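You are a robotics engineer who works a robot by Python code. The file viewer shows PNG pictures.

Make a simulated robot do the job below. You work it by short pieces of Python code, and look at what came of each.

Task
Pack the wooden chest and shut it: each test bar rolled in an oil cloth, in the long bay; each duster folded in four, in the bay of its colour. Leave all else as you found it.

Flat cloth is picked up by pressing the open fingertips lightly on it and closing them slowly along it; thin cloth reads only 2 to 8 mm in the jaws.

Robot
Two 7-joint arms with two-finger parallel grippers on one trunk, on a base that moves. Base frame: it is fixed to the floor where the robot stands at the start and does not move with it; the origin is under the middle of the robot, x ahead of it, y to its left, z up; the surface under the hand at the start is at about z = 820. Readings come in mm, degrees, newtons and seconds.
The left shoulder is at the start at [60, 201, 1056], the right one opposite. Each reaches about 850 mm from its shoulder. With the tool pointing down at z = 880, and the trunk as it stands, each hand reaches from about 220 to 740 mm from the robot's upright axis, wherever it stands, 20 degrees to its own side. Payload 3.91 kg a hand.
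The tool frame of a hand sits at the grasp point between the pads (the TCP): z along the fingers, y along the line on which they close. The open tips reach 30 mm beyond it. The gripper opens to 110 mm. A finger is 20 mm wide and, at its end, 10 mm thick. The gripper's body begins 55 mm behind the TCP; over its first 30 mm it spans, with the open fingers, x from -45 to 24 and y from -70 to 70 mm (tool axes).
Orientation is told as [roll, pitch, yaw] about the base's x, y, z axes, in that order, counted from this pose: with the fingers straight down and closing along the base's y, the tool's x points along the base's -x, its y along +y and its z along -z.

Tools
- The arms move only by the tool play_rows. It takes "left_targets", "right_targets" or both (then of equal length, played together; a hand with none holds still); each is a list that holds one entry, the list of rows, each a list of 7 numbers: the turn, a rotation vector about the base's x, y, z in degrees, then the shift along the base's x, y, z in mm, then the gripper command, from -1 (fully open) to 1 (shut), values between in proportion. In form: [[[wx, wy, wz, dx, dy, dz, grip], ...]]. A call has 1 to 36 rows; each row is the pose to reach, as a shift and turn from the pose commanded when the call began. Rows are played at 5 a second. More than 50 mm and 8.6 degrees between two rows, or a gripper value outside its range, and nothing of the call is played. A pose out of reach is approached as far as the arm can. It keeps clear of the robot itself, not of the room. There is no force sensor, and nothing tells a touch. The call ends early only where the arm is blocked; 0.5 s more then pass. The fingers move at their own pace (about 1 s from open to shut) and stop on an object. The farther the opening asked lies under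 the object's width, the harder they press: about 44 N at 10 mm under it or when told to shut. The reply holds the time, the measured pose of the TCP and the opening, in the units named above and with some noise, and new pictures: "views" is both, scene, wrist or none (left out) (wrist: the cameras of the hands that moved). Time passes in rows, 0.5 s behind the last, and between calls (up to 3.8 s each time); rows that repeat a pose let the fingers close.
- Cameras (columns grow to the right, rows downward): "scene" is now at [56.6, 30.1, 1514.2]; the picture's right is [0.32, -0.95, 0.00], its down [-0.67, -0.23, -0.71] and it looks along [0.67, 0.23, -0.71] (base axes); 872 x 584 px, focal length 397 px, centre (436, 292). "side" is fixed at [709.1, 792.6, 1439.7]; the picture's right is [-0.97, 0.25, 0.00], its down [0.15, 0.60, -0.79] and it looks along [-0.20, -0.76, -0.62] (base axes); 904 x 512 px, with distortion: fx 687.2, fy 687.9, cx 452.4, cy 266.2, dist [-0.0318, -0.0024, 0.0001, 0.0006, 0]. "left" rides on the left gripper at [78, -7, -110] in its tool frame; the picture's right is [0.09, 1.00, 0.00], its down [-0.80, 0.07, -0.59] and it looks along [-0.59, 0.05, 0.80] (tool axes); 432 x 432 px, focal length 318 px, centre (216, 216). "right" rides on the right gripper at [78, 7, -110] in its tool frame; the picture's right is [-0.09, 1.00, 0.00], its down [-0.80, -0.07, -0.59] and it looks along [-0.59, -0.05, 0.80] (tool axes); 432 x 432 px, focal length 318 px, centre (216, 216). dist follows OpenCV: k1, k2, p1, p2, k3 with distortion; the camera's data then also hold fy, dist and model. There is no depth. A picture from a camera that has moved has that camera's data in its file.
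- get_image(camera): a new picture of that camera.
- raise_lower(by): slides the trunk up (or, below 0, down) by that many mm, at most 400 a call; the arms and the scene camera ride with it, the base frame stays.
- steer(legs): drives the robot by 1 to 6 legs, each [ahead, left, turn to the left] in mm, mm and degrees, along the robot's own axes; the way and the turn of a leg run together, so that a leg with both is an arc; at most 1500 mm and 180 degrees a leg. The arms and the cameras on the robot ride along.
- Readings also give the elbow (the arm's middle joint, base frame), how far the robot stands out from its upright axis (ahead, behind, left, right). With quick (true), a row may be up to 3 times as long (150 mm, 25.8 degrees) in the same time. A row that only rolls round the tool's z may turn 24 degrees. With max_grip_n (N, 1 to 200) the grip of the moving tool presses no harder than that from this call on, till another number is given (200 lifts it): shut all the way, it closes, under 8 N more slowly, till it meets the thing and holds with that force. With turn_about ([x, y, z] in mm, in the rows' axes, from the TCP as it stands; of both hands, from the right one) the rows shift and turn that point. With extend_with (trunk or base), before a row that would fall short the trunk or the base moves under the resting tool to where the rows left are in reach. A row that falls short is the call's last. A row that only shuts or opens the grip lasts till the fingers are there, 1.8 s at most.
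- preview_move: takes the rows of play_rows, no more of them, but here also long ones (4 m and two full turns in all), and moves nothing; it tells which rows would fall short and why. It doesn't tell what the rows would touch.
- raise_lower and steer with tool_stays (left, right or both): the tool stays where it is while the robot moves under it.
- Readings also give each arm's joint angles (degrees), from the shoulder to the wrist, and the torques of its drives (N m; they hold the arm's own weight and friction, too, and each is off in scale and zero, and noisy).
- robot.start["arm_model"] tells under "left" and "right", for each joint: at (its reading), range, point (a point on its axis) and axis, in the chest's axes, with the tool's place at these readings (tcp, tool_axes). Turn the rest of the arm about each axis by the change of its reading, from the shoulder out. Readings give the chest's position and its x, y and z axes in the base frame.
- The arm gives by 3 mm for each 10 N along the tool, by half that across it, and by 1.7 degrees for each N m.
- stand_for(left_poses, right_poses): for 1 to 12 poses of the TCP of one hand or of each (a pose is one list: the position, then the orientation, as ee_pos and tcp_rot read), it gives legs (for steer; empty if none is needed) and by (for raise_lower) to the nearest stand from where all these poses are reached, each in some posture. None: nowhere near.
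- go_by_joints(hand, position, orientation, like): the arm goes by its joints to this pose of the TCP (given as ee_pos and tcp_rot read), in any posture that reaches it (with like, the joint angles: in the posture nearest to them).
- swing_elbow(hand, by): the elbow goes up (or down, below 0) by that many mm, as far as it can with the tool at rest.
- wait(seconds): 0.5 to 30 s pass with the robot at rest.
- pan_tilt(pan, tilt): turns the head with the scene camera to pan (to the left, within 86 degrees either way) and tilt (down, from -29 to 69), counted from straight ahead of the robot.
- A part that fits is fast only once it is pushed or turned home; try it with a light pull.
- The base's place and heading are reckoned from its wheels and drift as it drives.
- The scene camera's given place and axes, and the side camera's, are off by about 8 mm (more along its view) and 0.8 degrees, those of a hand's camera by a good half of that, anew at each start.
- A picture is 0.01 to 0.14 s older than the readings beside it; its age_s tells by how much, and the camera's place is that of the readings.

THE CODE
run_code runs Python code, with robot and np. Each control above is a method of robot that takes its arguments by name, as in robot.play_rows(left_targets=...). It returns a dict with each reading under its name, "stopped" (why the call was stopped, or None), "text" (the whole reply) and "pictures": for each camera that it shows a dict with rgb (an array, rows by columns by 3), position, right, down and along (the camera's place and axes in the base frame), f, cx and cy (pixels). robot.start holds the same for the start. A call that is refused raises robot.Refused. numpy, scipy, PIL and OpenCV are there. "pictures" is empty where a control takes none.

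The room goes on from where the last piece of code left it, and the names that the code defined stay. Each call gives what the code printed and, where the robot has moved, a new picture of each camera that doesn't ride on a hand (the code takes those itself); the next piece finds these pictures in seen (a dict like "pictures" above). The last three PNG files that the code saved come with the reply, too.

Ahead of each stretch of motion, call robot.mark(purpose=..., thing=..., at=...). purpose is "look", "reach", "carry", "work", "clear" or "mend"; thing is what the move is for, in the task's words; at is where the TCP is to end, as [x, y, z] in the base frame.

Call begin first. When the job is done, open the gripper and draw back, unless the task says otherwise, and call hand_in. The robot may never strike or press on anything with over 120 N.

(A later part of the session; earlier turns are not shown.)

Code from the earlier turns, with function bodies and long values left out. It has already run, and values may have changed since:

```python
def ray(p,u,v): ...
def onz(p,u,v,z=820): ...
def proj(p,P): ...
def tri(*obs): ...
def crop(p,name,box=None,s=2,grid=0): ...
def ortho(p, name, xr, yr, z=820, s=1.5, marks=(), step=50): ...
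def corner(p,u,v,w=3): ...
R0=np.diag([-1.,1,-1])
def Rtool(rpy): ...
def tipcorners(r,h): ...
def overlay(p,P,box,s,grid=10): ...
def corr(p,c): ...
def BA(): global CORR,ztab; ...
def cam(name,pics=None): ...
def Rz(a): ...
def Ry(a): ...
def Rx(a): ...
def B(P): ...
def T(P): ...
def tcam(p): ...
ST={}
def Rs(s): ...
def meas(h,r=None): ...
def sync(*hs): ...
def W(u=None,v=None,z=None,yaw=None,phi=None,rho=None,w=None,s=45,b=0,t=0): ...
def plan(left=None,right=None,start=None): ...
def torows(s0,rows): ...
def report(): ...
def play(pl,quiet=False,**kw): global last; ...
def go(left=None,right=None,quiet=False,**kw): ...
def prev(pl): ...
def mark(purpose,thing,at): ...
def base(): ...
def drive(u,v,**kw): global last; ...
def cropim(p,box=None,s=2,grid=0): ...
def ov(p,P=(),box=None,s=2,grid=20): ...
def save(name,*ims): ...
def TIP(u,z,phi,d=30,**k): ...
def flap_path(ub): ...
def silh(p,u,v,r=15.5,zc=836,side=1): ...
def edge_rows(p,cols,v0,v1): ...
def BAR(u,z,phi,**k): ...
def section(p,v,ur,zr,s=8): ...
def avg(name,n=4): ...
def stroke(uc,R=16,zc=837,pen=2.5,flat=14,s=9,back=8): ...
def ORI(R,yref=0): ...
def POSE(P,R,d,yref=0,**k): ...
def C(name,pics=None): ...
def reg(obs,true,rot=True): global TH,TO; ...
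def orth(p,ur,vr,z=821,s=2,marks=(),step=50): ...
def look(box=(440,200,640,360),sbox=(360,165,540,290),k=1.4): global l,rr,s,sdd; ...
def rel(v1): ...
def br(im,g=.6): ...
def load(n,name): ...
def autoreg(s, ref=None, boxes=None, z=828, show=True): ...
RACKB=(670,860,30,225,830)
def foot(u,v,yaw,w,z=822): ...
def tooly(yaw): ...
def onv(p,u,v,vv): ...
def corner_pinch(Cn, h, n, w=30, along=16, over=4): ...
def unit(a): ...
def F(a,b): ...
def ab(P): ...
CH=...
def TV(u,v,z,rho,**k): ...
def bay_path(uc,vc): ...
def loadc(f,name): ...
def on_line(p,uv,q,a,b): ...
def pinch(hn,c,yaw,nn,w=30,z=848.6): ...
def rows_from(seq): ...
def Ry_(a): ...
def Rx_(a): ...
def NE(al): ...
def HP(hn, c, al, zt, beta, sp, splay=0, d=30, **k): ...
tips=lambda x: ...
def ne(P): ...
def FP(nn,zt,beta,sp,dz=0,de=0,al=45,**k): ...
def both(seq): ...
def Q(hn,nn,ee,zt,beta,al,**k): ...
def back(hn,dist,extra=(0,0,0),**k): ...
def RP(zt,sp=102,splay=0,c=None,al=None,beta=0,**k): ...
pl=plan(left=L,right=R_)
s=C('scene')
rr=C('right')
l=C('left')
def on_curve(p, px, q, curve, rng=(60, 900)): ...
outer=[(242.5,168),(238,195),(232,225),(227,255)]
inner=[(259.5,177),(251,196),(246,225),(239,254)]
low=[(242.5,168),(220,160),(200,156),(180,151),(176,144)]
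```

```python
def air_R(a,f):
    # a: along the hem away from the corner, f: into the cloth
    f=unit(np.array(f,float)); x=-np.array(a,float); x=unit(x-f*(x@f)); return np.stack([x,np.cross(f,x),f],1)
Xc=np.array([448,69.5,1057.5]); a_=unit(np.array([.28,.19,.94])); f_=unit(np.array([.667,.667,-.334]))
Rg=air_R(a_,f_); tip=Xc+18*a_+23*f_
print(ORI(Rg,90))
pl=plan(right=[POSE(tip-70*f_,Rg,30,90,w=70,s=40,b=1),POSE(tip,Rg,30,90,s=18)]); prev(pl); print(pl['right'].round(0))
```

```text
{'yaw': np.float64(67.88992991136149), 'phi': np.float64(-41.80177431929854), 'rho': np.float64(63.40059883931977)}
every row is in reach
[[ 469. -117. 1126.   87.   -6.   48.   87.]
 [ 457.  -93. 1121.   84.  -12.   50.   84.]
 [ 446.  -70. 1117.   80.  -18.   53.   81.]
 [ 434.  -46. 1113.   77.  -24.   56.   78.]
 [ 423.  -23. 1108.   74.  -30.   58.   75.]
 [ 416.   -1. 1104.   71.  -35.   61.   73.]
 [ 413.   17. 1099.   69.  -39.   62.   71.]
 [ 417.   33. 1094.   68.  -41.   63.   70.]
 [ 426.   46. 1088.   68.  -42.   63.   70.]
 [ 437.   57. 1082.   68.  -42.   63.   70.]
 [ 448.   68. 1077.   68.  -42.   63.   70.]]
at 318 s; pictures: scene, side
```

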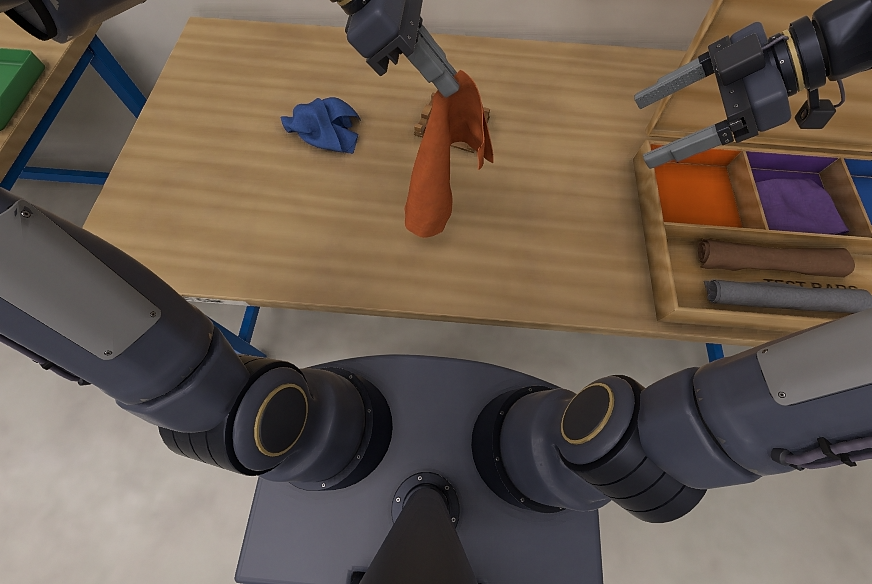

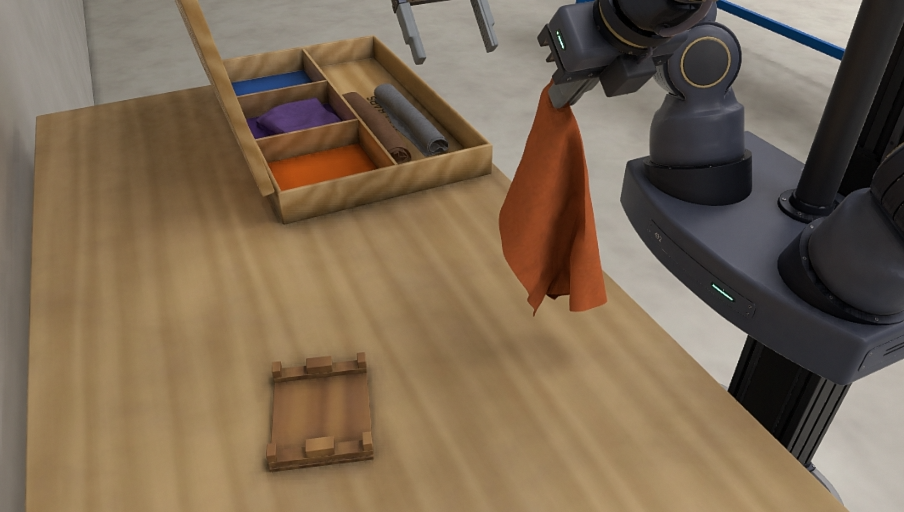

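```python
pl=plan(right=[POSE(tip-70*f_,Rg,30,90,w=64,s=40,b=1),POSE(tip,Rg,30,90,s=18)])
mark('reach','orange duster',pl['right'][-1]); play(pl)
look(box=(460,40,680,330),sbox=(420,60,580,220))
```

```text
t 320.5 rows 11
left cmd [ 480.  140. 1175.   90.    0.  -40.    0.] meas [ 479.4  140.4 1173.7   89.8    0.1  -39.8    2.7] q [-7.1, 16.8, 16.1, 88.2, 14.7, 69.0, 107.1]
right cmd [ 448.4   68.3 1076.8   67.9  -41.8   63.4   64. ] meas [ 448.    66.8 1076.5   67.5  -41.5   63.    64. ] q [10.5, 6.7, 26.2, 139.8, 139.5, 25.8, -170.3]
at 320 s; pictures: scene, side, a.png, b.png
```

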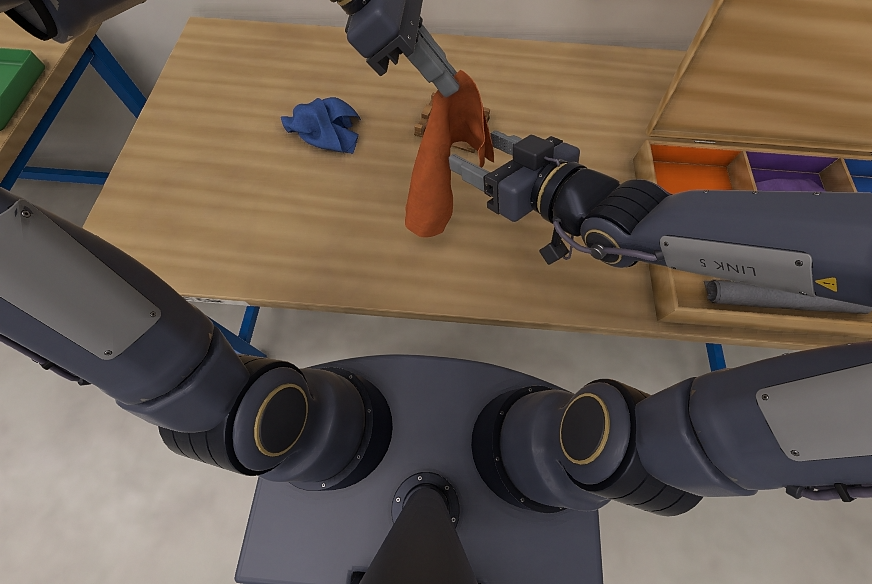

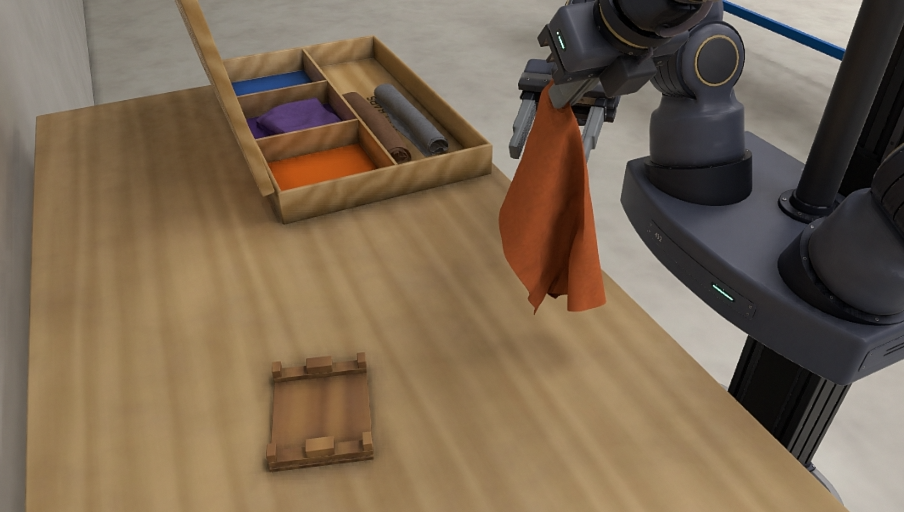

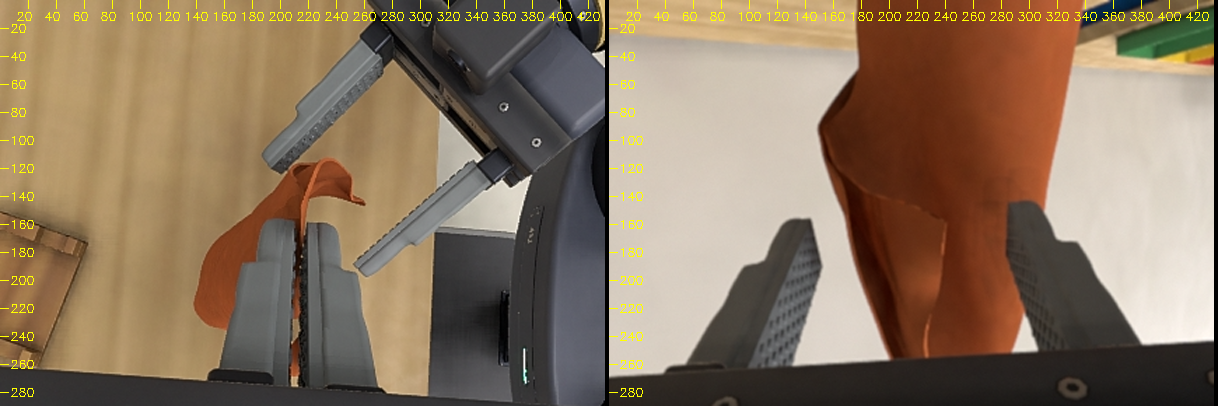

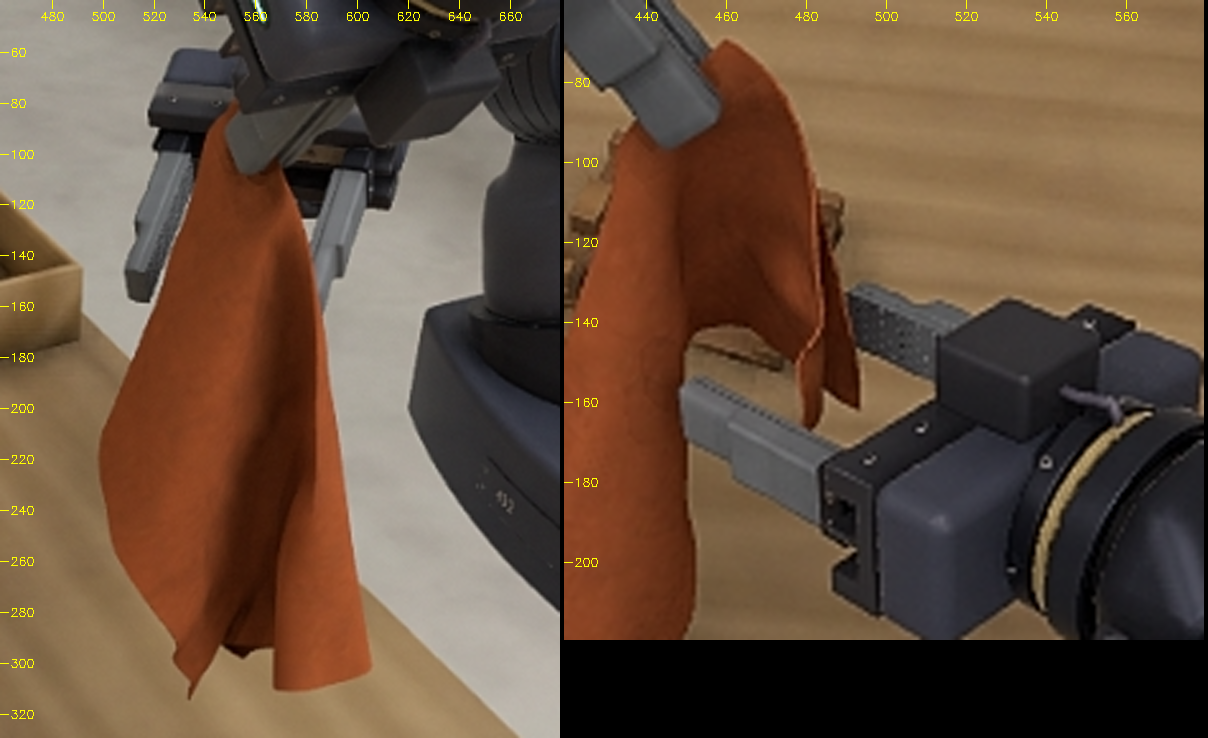

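```python
go(right=[POSE(tip-1*f_,Rg,30,90,w=0,t=7),W(t=2)])
L=[W(480,135,1160,90,0,-58,s=25,b=1),W(480,122,1140,90,0,-76,s=25)]
R_=[W(462,30,1118,78,-20,36,s=25,b=1),W(480,0,1160,90,0,0,s=25)]
pl=plan(left=L,right=R_); prev(pl)
print([round(np.linalg.norm(tips(a)-tips(b))) for a,b in zip(pl['left'],pl['right'])])
```

```text
t 328.4 rows 9
left cmd [ 480.  140. 1175.   90.    0.  -40.    0.] meas [ 479.4  140.4 1173.6   89.8    0.2  -39.8    2.7] q [-7.1, 16.8, 16.1, 88.2, 14.7, 69.0, 107.1]
right cmd [ 447.7   67.6 1077.1   67.9  -41.8   63.4    0. ] meas [ 447.8   66.5 1076.9   67.5  -41.5   63.     3.1] q [10.9, 6.4, 26.1, 139.8, 138.3, 25.8, -169.2]
every row is in reach
[87, 84, 81, 80, 79, 79, 80, 81, 84, 88, 93]
at 328 s; pictures: scene, side
```

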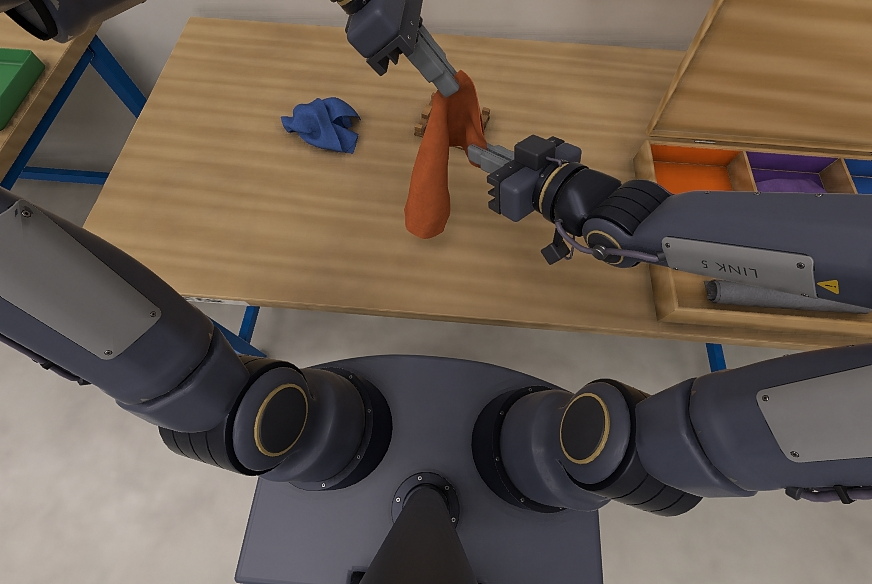

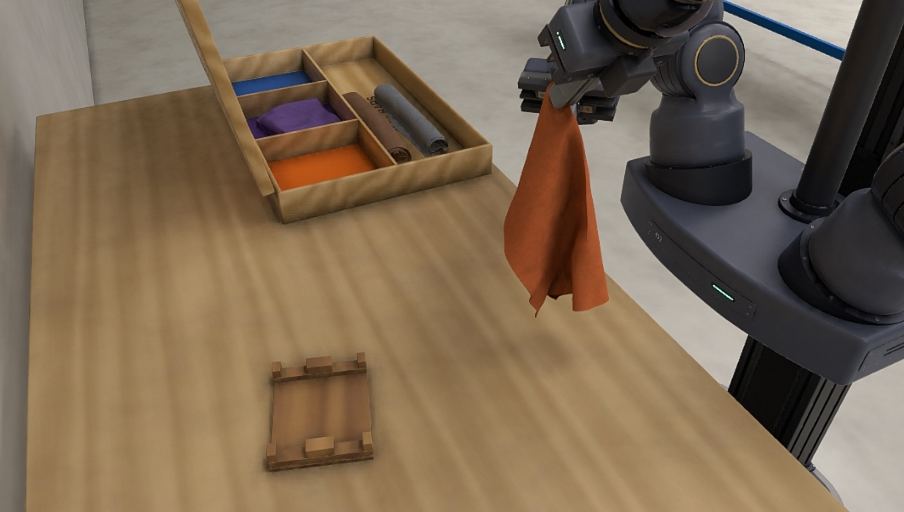

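```python
mark('work','orange duster',pl['right'][-1]); play(pl)
look(box=(440,40,680,330),sbox=(420,50,600,240))
```

```text
t 331.9 rows 11
left cmd [ 480.  122. 1140.   90.    0.  -76.    0.] meas [ 481.7  122.5 1138.3   89.9   -0.   -75.8    2.7] q [13.7, 23.4, 24.7, 104.6, 55.7, 59.5, 65.5]
right cmd [ 480.    0. 1160.   90.    0.    0.    0.] meas [ 479.3   -0.6 1158.6   89.9    0.2    0.2    3.3] q [-3.5, 21.6, 32.6, 81.7, -27.5, 92.2, -52.1]
at 332 s; pictures: scene, side, a.png, b.png
```

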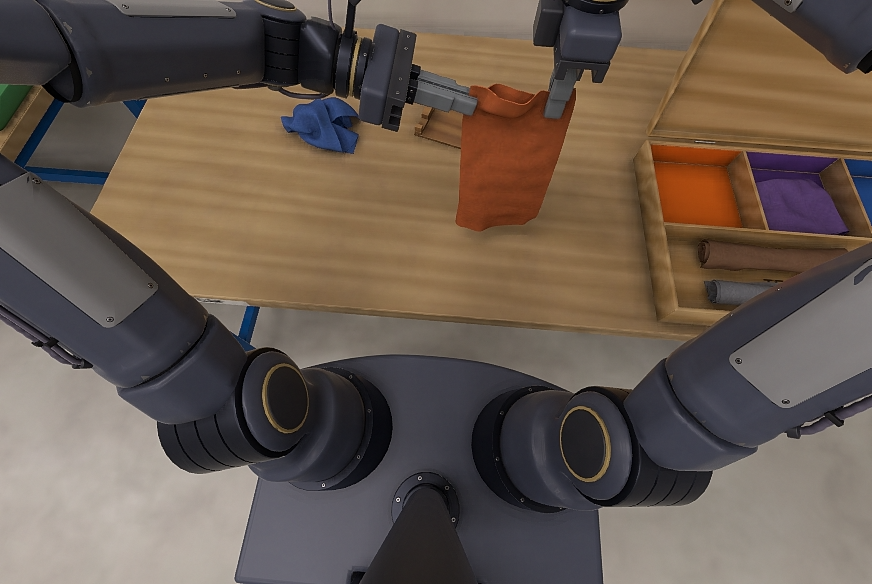

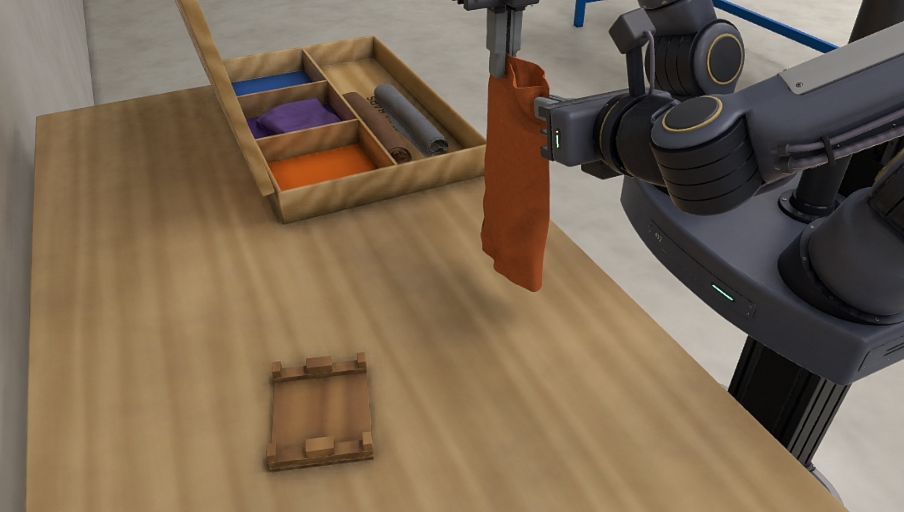

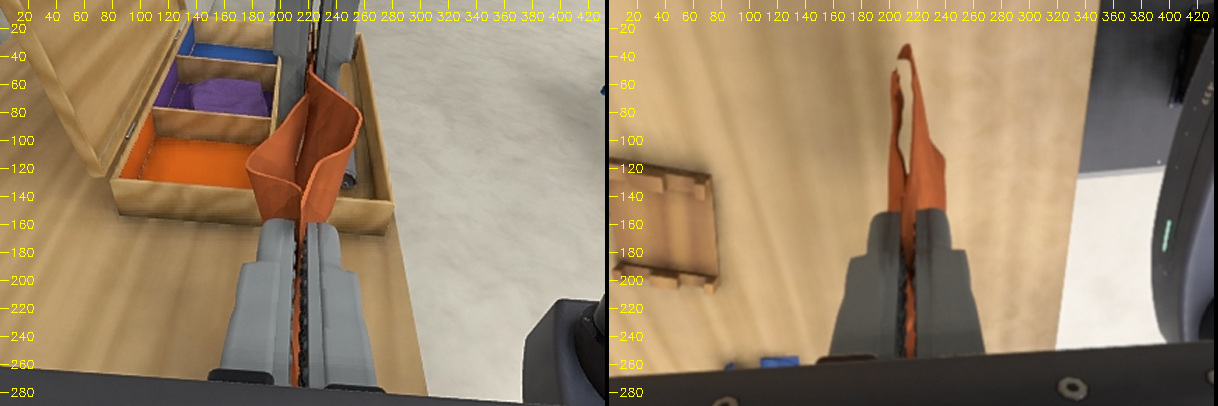

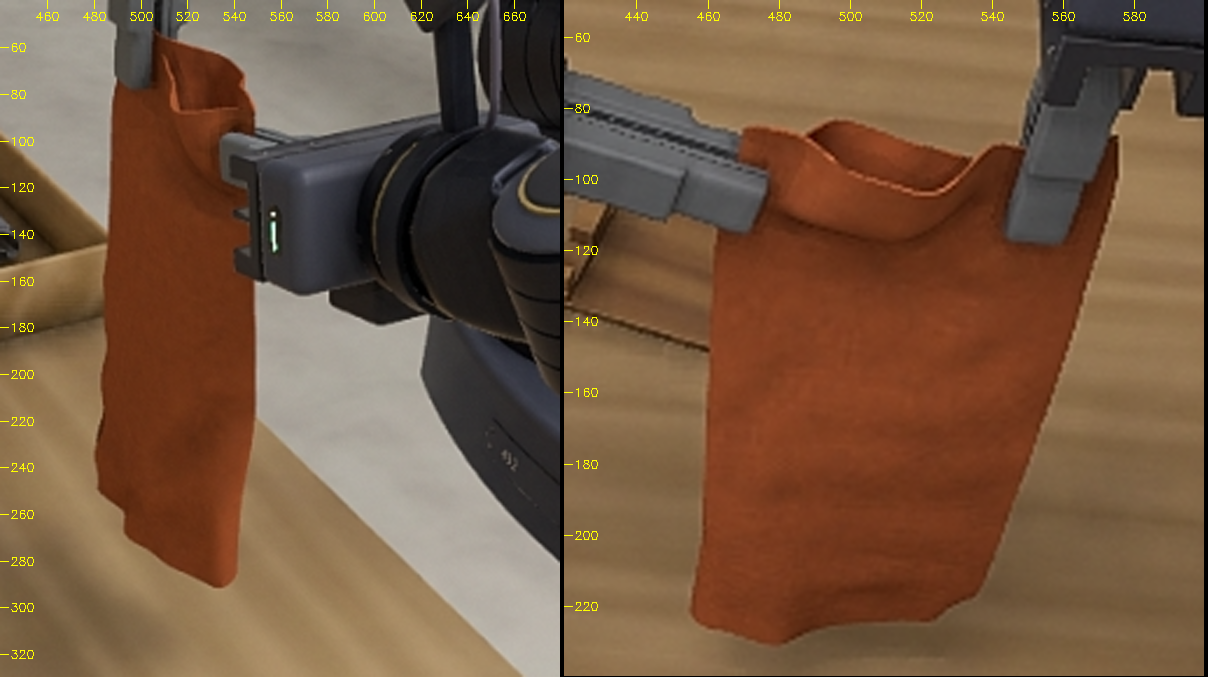

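```python
sdd=avg('side',4); l=avg('left',4); s=avg('scene',4)
print(CH)
save('a.png',ov(sdd,CH,(165,0,325,230),4,10),ov(l,CH,(0,0,140,170),5,10))
save('b.png',ov(s,CH,(620,0,872,260),3.5,20))
```

```text
[[341, -274, 875.4], [705.5, -275, 875.4], [517, -279, 875.4], [519.3, -462, 875.4], [520.5, -656, 875.4], [520.1, -848.9, 875.4], [341.6, -273.4, 821]]
at 332 s; pictures: a.png, b.png
```

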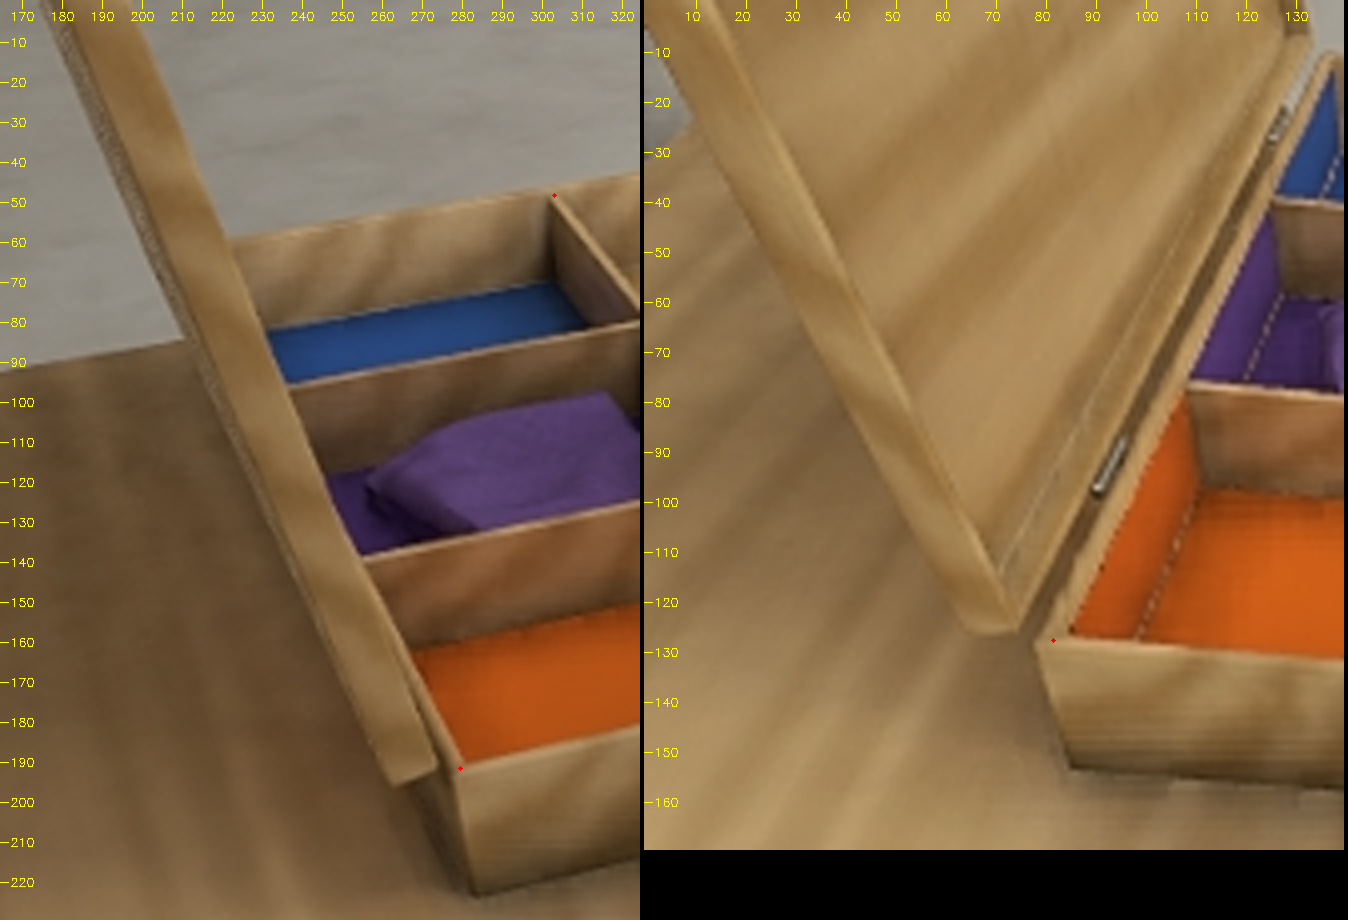

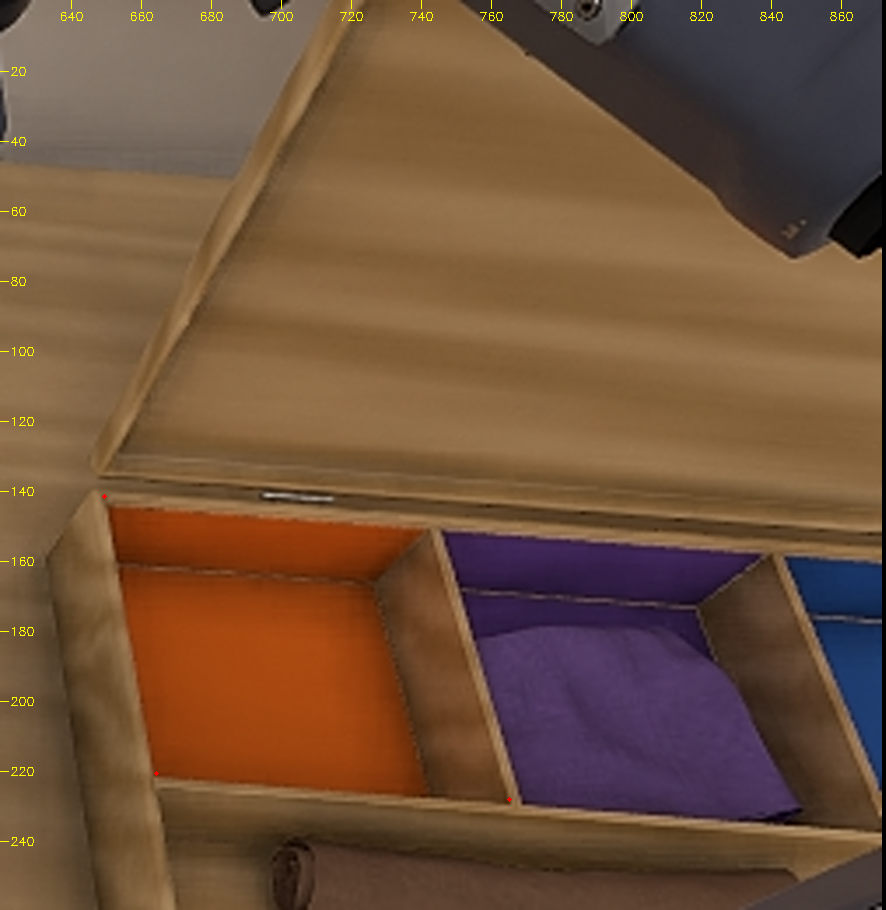

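```python
print('lid inner bottom',tri((sdd,273.5,191),(l,75,125),(s,646,135)))
print('lid outer bottom',tri((sdd,263,196),(l,64,125.5)))
for px in [(250,125),(223,57),(200,0)]: print('inner',onv(sdd,*px,-269).round())
for px in [(213,88),(176,0)]: print('outer',onv(sdd,*px,-269).round())
for px in [(40,62),(12,0)]: print('inner l',onv(l,*px,-269).round())
for px in [(687,55),(717,0)]: print('inner s',onv(s,*px,-269).round())
print('strip bottom left',tri((s,456,222),(sdd,537,289)),'right',tri((s,535,216),(sdd,481,249)))
print('K1',tri((s,469.5,86),(l,214.5,165)),'corners',on_curve(s,(575.5,88),rr,[(213,150),(213,200)]))
```

```text
lid inner bottom (array([ 714. , -267.2,  883.6]), [1.4, 2.3, 1.8])
lid outer bottom (array([ 732.3, -268.3,  880. ]), [1.5, 1.5])
inner [ 730. -269.  995.]
inner [ 748. -269. 1097.]
inner [ 761. -269. 1172.]
outer [ 769. -269. 1058.]
outer [ 789. -269. 1176.]
inner l [ 737. -269.  992.]
inner l [ 747. -269. 1072.]
inner s [ 754. -269. 1025.]
inner s [ 767. -269. 1105.]
strip bottom left (array([468.6,  99.8, 885.2]), [0.5, 0.5]) right (array([491.5, -32.3, 875.3]), [12.6, 12.6])
K1 (array([ 480. ,  104.2, 1149.7]), [2.5, 2.5]) corners (array([ 478.,  -17., 1162.]), np.float64(0.3))
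at 332 s; pictures: none, as the robot has not moved
```

```python
def boxpts(x,y,z,st=6):
    g=[np.linspace(a,b,max(2,int((b-a)/st)+1)) for a,b in(x,y,z)]
    P=np.array(np.meshgrid(*g)).reshape(3,-1).T
    m=np.zeros(len(P),bool)
    for i,(a,b) in enumerate((x,y,z)): m|=np.isclose(P[:,i],a)|np.isclose(P[:,i],b)
    return P[m]
def handpts(hn,x):
    w=max(x[6],3)/2; D={}
    D['finger']=np.vstack([boxpts((-10,10),tuple(sorted((sg*w,sg*(w+10)))),(5,30),4) for sg in(1,-1)]+[boxpts((-11,11),tuple(sorted((sg*w,sg*(w+16)))),(-55,5),4) for sg in(1,-1)])
    D['body']=np.vstack([boxpts((-24,24),(-70,70),(-90,-55)),boxpts((-45,-24),(-24,24),(-100,-55))])
    D['cam']=boxpts((56,100),(-29,29),(-135,-90),8)
    a=np.linspace(0,2*np.pi,24); D['wrist']=np.array([[48*np.cos(t),48*np.sin(t),z] for t in a for z in np.arange(-250,-89,16)])
    R=Rs(x); return {k:x[:3]+P@R.T for k,P in D.items()}
WALLS={'left':((341,708),(-273.5,-267),(820,875.4)),'right':((341,708),(-853,-845),(820,875.4)),'front':((341,348),(-853,-267),(820,875.4)),
 'back':((701,708),(-853,-267),(820,875.4)),'div':((513,520),(-853,-267),(820,875.4)),'d1':((513,708),(-465,-457),(820,875.4)),'d2':((513,708),(-660,-652),(820,875.4))}
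def clearance(hn,x):
    out=[]
    for k,P in handpts(hn,x).items():
        for nm,bx in WALLS.items():
            lo=np.array([b[0] for b in bx]);hi=np.array([b[1] for b in bx]); dd=np.maximum(lo-P,P-hi)
            dist=np.where((dd>0).any(1),np.linalg.norm(np.maximum(dd,0),axis=1),dd.max(1)); out.append((round(float(dist.min()),1),k,nm))
        du=(714+.16*(P[:,2]-884)-P[:,0])*.987; dv=np.maximum(P[:,1]+267,-853-P[:,1])
        dist=np.where(dv>0,np.hypot(np.maximum(du,0),dv),du); dist=dist[(P[:,2]>878)&(P[:,2]<1260)]
        if len(dist): out.append((round(float(dist.min()),1),k,'lid'))
    return sorted(out)[0]
def handgap(a,b):
    from scipy.spatial import cKDTree
    A=np.vstack(list(handpts('left',a).values()));Bq=np.vstack(list(handpts('right',b).values()))
    return round(float(cKDTree(A).query(Bq)[0].min()))
def chk(pl,step=2):
    N=len(next(iter(pl.values())))
    for i in list(range(0,N-1,step))+[N-1]:
        print(i,*[(tips(pl[h][i]).round().tolist(),clearance(h,pl[h][i])) for h in pl],handgap(pl['left'][i],pl['right'][i]) if len(pl)==2 else '')
def LP(u,v,zt,beta,rho,yaw=90,**k):
    return POSE([u,v,zt],Ry_(-beta)@Rx_(rho)@Rz(yaw)@R0,30,yaw,**k)
def BP(u,zt,beta,rho,vr,sp=99,rr_=0,du=0,dz=0,**k): return (LP(u+du,vr+sp,zt+dz,beta,rho,**k),LP(u,vr,zt,beta,rr_,**k))
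vr=-425
st={'left':np.array([480,vr+122,1160,90,0,-76,0.]),'right':np.array([480,vr,1180,90,0,0,0.])}
seq1=[BP(534,1140,5,-70,vr,s=22,b=1),BP(536,1080,12,-66,vr,s=18,b=.8),BP(570,1054,18,-62,vr,s=14,b=1),BP(625,1006,26,-58,vr,s=18,b=1),BP(672,962,32,-55,vr,s=18,b=1),BP(692,936,34,-52,vr,s=14)]
seq2=[BP(668,937,32,-50,vr,s=14,b=1),BP(625,921,28,-48,vr,s=14,b=1),BP(592,892,22,-46,vr,s=14,b=1),BP(576,858,16,-45,vr,s=12),BP(573,840,14,-45,vr,s=12,w=16)]
pl=plan(left=[a for a,b in seq1+seq2],right=[b for a,b in seq1+seq2],start=st); chk(pl)
```

```text
0 ([501.0, -330.0, 1148.0], (185.0, 'body', 'lid')) ([501.0, -425.0, 1146.0], (198.9, 'body', 'lid')) 82
2 ([532.0, -326.0, 1130.0], (155.9, 'body', 'lid')) ([532.0, -425.0, 1130.0], (173.3, 'body', 'lid')) 85
4 ([536.0, -326.0, 1097.0], (150.1, 'body', 'lid')) ([536.0, -425.0, 1097.0], (171.5, 'body', 'lid')) 85
6 ([548.0, -326.0, 1071.0], (138.0, 'body', 'lid')) ([548.0, -425.0, 1071.0], (162.6, 'body', 'lid')) 85
8 ([571.0, -326.0, 1052.0], (117.0, 'body', 'lid')) ([571.0, -425.0, 1052.0], (143.9, 'body', 'lid')) 84
10 ([598.0, -326.0, 1030.0], (93.1, 'body', 'lid')) ([598.0, -425.0, 1030.0], (121.7, 'body', 'lid')) 84
12 ([625.0, -326.0, 1006.0], (69.2, 'body', 'lid')) ([625.0, -425.0, 1006.0], (97.9, 'finger', 'lid')) 84
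14 ([651.0, -326.0, 982.0], (46.9, 'body', 'lid')) ([651.0, -425.0, 982.0], (68.5, 'finger', 'lid')) 83
16 ([675.0, -326.0, 958.0], (29.4, 'body', 'lid')) ([675.0, -425.0, 958.0], (41.9, 'finger', 'lid')) 83
18 ([692.0, -326.0, 936.0], (16.2, 'finger', 'lid')) ([692.0, -425.0, 936.0], (21.5, 'finger', 'lid')) 83
20 ([665.0, -326.0, 935.0], (35.0, 'body', 'lid')) ([665.0, -425.0, 935.0], (48.2, 'finger', 'lid')) 79
22 ([638.0, -326.0, 926.0], (53.6, 'body', 'left')) ([638.0, -425.0, 926.0], (49.7, 'finger', 'd1')) 75
24 ([614.0, -326.0, 911.0], (44.6, 'finger', 'left')) ([614.0, -425.0, 911.0], (37.5, 'finger', 'd1')) 72
26 ([594.0, -326.0, 891.0], (31.2, 'finger', 'left')) ([594.0, -425.0, 891.0], (24.8, 'finger', 'd1')) 69
28 ([581.0, -326.0, 869.0], (16.9, 'finger', 'left')) ([581.0, -425.0, 869.0], (22.0, 'finger', 'd1')) 67
30 ([575.0, -326.0, 849.0], (3.0, 'finger', 'left')) ([575.0, -425.0, 849.0], (21.0, 'finger', 'd1')) 66
31 ([573.0, -326.0, 840.0], (-1.4, 'finger', 'left')) ([573.0, -425.0, 840.0], (19.0, 'finger', 'div')) 66
at 332 s; pictures: none, as the robot has not moved
```

```python
mark('carry','orange duster',[534,-425,1170])
go(left=[LP(480,99,1158,0,-74,s=14)],right=[LP(480,0,1155,0,0,s=14)])
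drive(42,-250)
s=avg('scene',3); sdd=avg('side',3)
save('a.png',ov(s,CH,(300,40,872,340),2.4)); save('b.png',ov(sdd,CH,(200,0,560,260),3.5))
```

```text
t 332.9 rows 2
left cmd [ 480.   127.8 1166.3   90.     0.   -74.     0. ] meas [ 479.9  126.7 1165.7   89.7   -0.   -73.9    2.7] q [12.2, 20.0, 24.2, 101.7, 52.8, 61.8, 72.1]
right cmd [ 480.    0. 1185.   90.    0.   -0.    0.] meas [ 479.3   -1.3 1183.8   89.9    0.2    0.3    3.3] q [-4.8, 21.6, 32.9, 77.3, -27.3, 96.5, -52.7]
stopped None base [  44.9 -248.3    0.2]
at 336 s; pictures: scene, side, a.png, b.png
```

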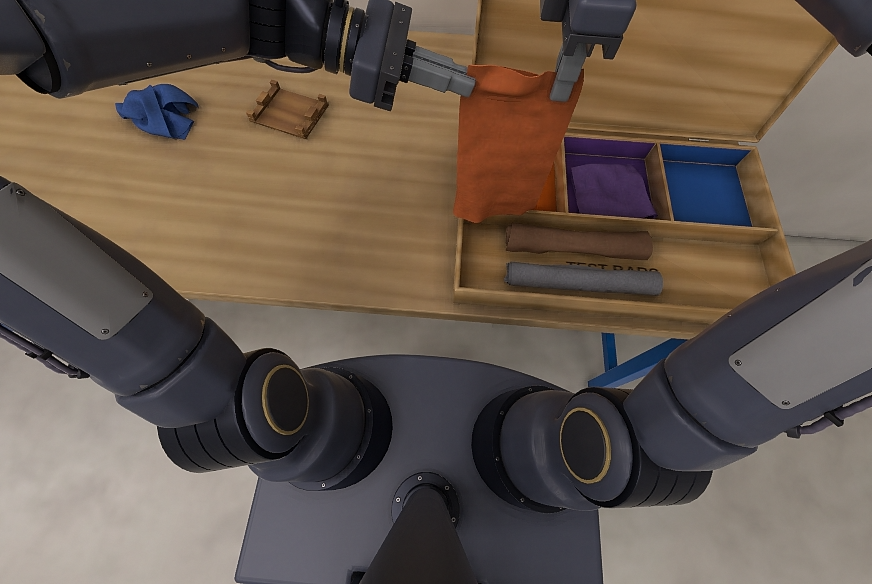

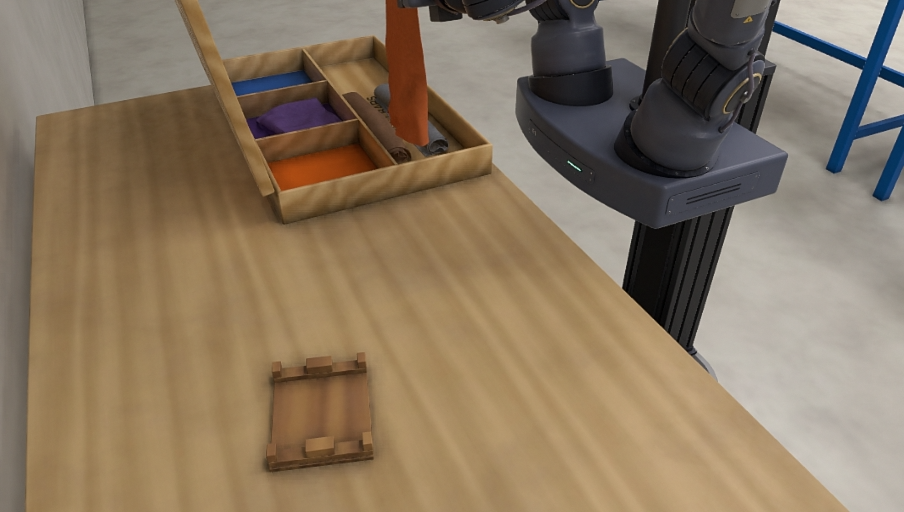

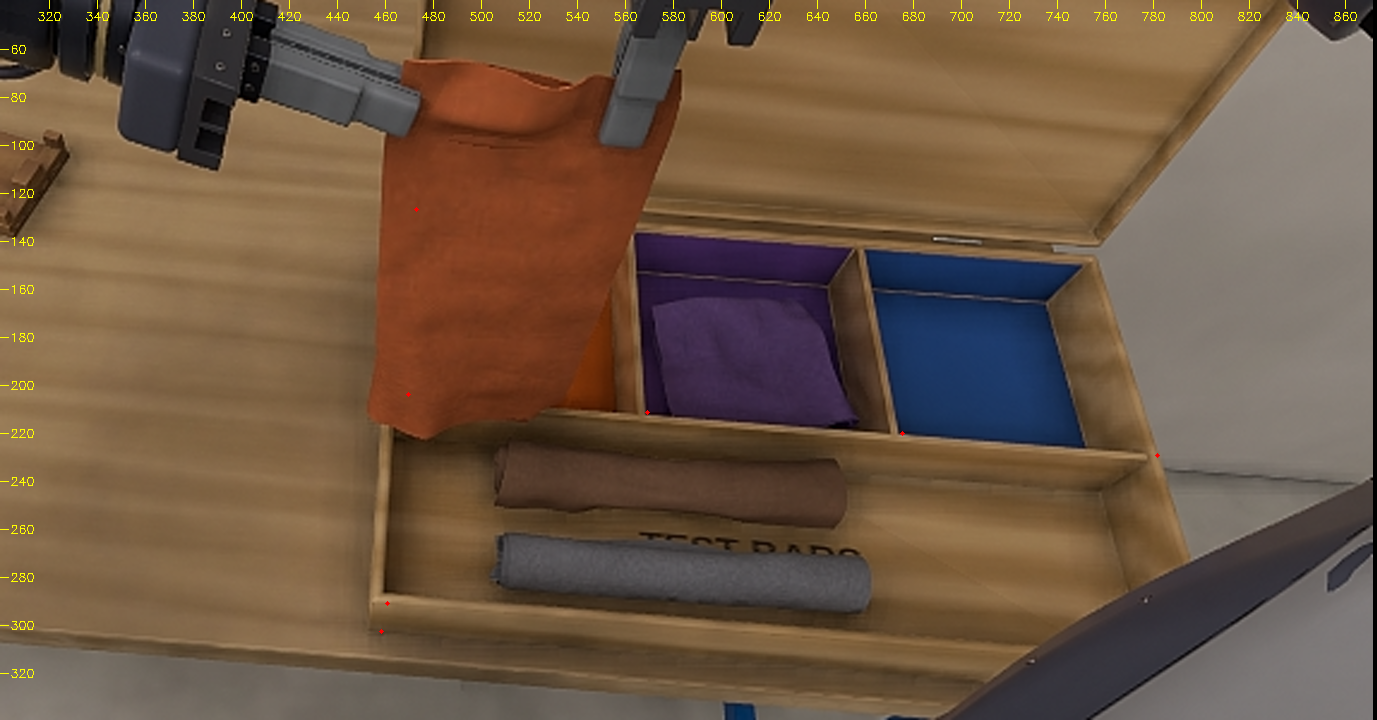

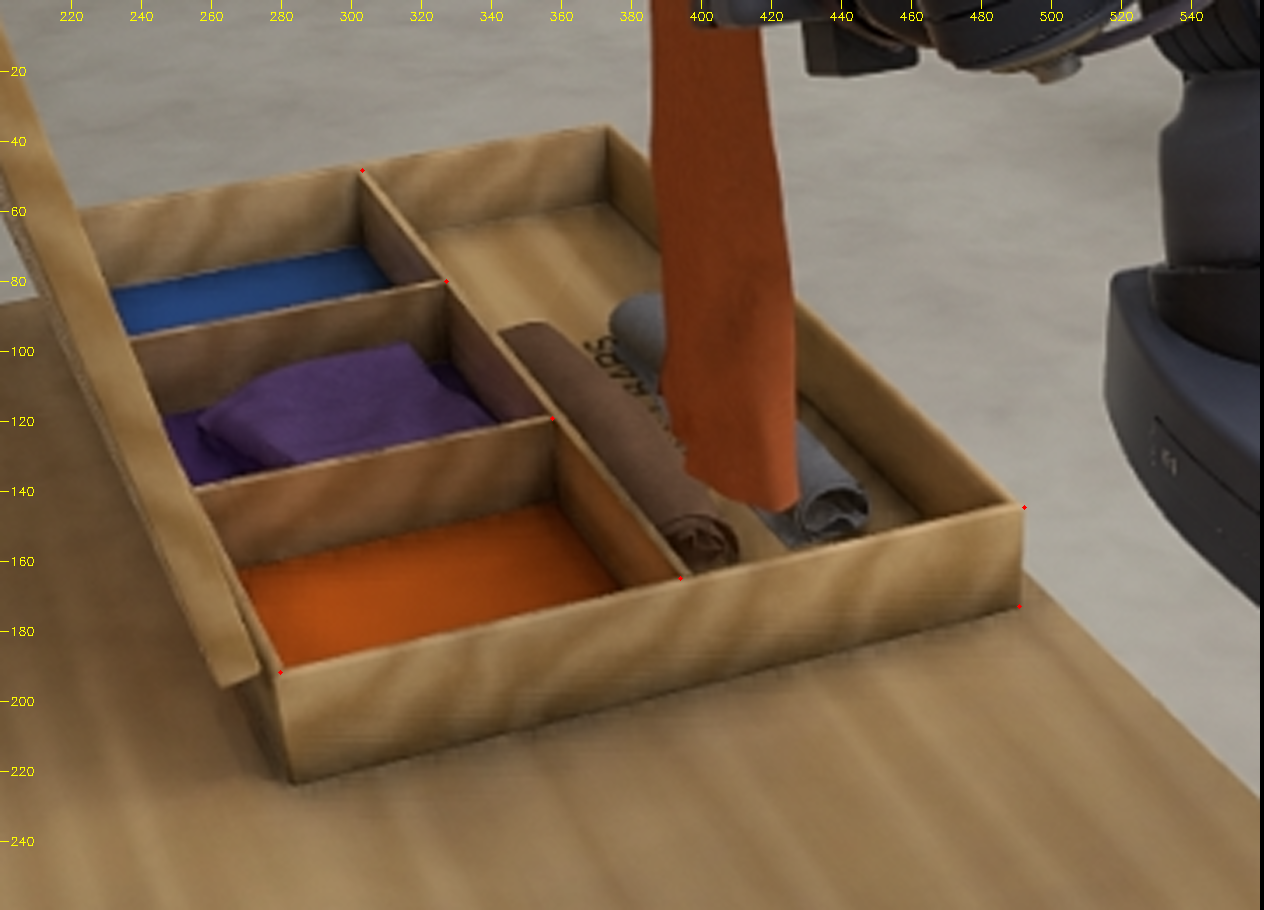

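```python
ob,tr=autoreg(s,boxes=[RACKB])
obs=[onz(s,565,212.3,875.4),onz(s,671.3,220.7,875.4),onz(s,777.5,229.3,875.4),onz(s,455.5,290,875.4)]; tru=[CH[3],CH[4],CH[5],CH[0]]
print([(np.array(o)-t)[:2].round(1) for o,t in zip(obs,tru)])
reg([o[:2] for o in obs]+ob,[t[:2] for t in tru]+tr,rot=False)
s=C('scene'); sdd=C('side'); report()
m=meas('left'); print(proj(sdd,[tips(m)]))
print('bottom left',tri((s,454,213),(sdd,424,143)))
save('a.png',ov(s,CH,(420,100,820,320),3.4)); save('b.png',orth(s,(320,740),(-880,-240),875.4,2))
```

```text
patch [765.  127.5] [2 7] 0.83
[array([-2.7,  8. ]), array([-2.2,  7.7]), array([-0.5,  8.1]), array([0.8, 9.4])]
shift [-0.5  8. ] rot 0.00 res 2.5 base [  45.4 -256.3    0.2]
left cmd [ 481.1 -235.2 1165.3   89.7    0.1  -73.9    0. ] meas [ 481.1 -235.2 1165.3   89.7    0.1  -73.9    2.7] q [12.3, 20.0, 24.3, 101.8, 52.9, 61.8, 72.0]
right cmd [ 480.7 -364.6 1183.9   89.9    0.2    0.3    0. ] meas [ 480.7 -364.6 1183.9   89.9    0.2    0.3    3.3] q [-4.8, 21.6, 32.9, 77.4, -27.3, 96.5, -52.7]
[[411.8 -14.8]]
bottom left (array([ 470. , -259.9,  912.9]), [1.2, 1.2])
at 336 s; pictures: a.png, b.png
```

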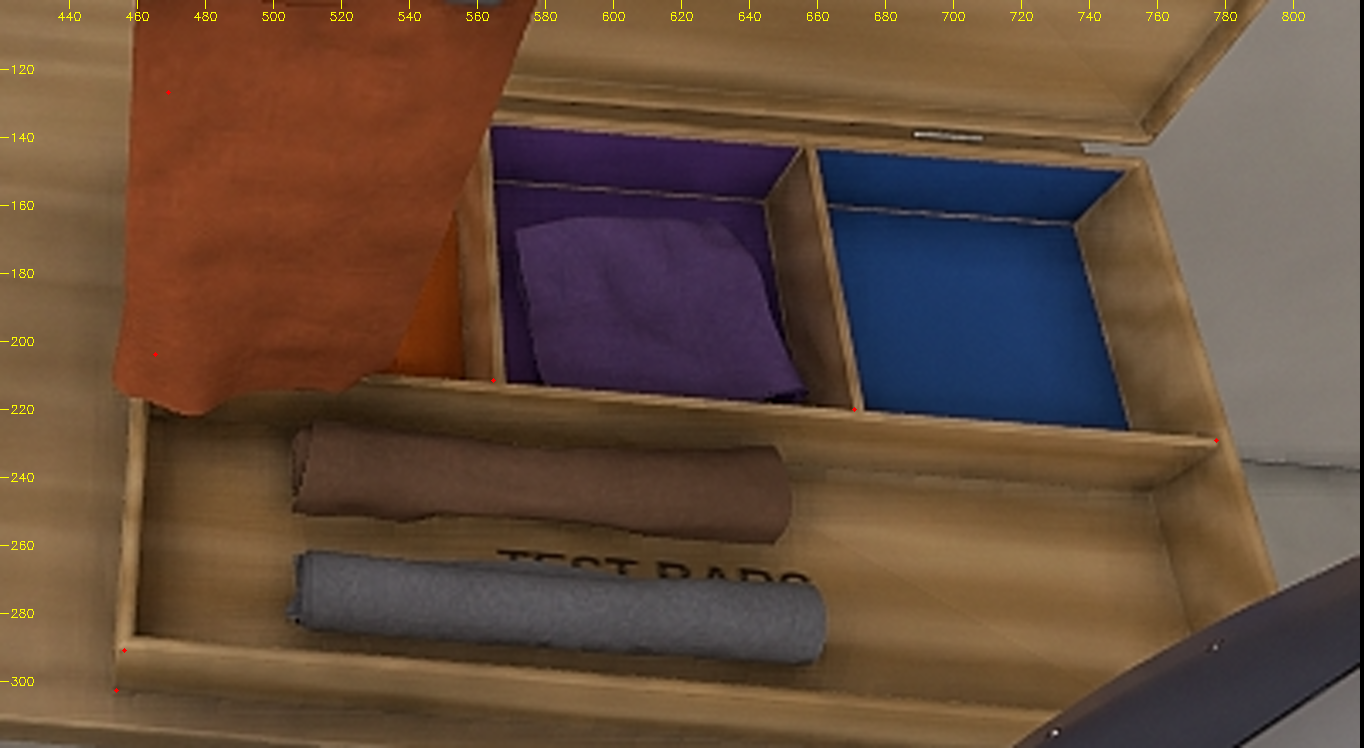

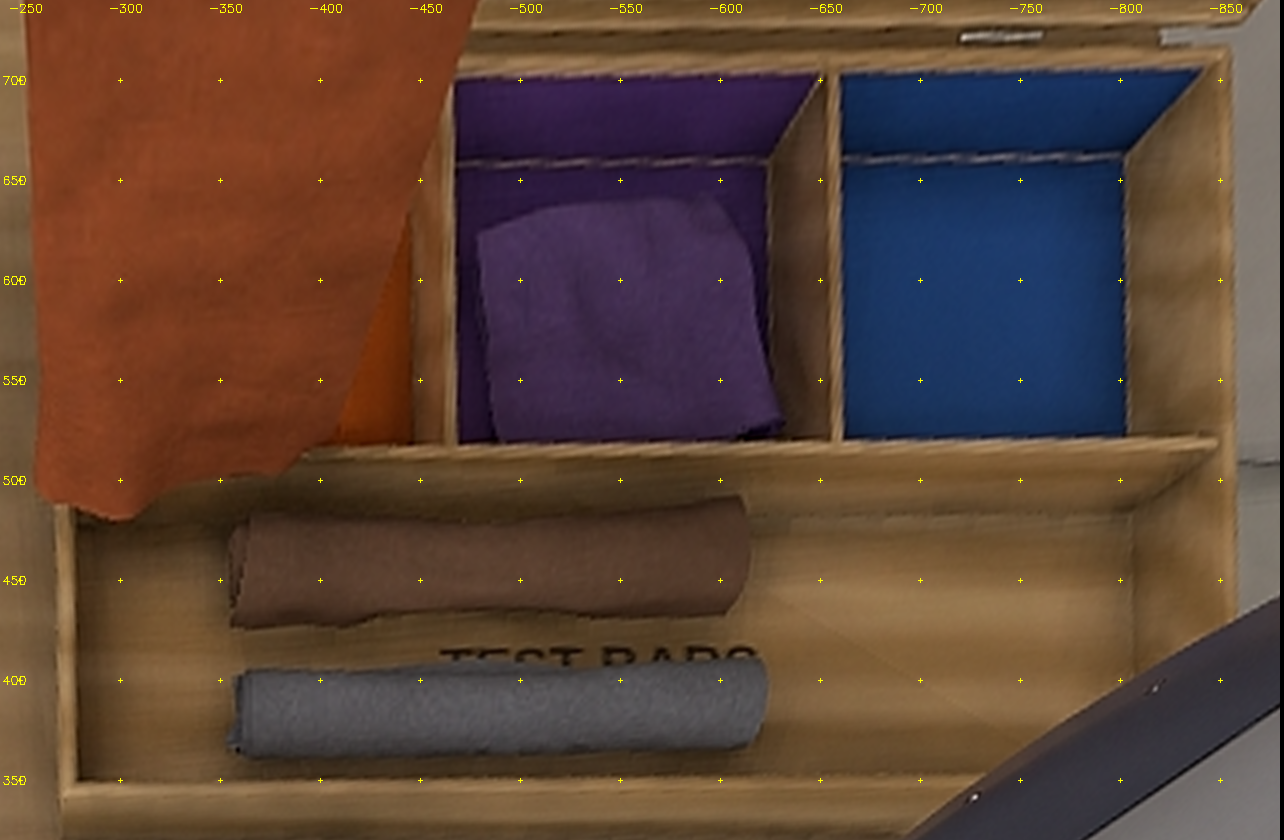

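```python
WALLS['left']=((341,708),(-277,-268),(820,875.4)); WALLS['d1']=((513,708),(-468,-460),(820,875.4))
vr=-416
seq1=[BP(543,1152,4,-72,vr,s=22,b=.8),BP(543,1080,10,-68,vr,s=18,b=.8),BP(574,1055,18,-63,vr,s=14,b=1),BP(626,1005,26,-58,vr,s=18,b=1),BP(672,959,32,-55,vr,s=18,b=1),BP(690,933,34,-52,vr,s=14)]
pl=both(seq1); chk(pl,4)
r=robot.preview_move(**{h+'_targets':[torows(ST[h],pl[h])] for h in pl}); print(r['text'][:300])
if 'every row' in r['text']:
    mark('carry','orange duster',pl['right'][-1]); play(pl)
    look(box=(220,20,440,230),sbox=(430,70,630,240))
```

```text
0 ([497.0, -278.0, 1156.0], (203.5, 'body', 'lid')) ([497.0, -378.0, 1153.0], (202.7, 'body', 'lid')) 87
4 ([543.0, -317.0, 1132.0], (147.2, 'body', 'lid')) ([543.0, -416.0, 1132.0], (162.3, 'body', 'lid')) 86
8 ([554.0, -317.0, 1072.0], (133.1, 'body', 'lid')) ([554.0, -416.0, 1071.0], (154.5, 'body', 'lid')) 85
12 ([602.0, -317.0, 1029.0], (92.5, 'body', 'lid')) ([602.0, -416.0, 1028.0], (118.2, 'body', 'lid')) 84
16 ([652.0, -317.0, 979.0], (51.6, 'body', 'lid')) ([652.0, -416.0, 979.0], (67.6, 'finger', 'lid')) 83
20 ([690.0, -317.0, 933.0], (17.7, 'finger', 'lid')) ([690.0, -416.0, 933.0], (23.0, 'finger', 'lid')) 83
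every row is in reach
t 341.0 rows 21
left cmd [ 679.7 -293.4  948.3   62.   -20.1  -57.1    0. ] meas [ 681.4 -294.5  949.3   62.   -20.2  -57.     2.7] q [3.1, 58.0, 20.1, 77.5, 39.0, 25.8, 40.0]
right cmd [ 673.2 -416.   957.9   90.   -34.     0.     0. ] meas [ 673.4 -417.   956.2   90.   -33.8    0.1    3.3] q [2.1, 40.5, 14.2, 90.9, -66.7, 32.0, -36.3]
at 341 s; pictures: scene, side, a.png, b.png
```

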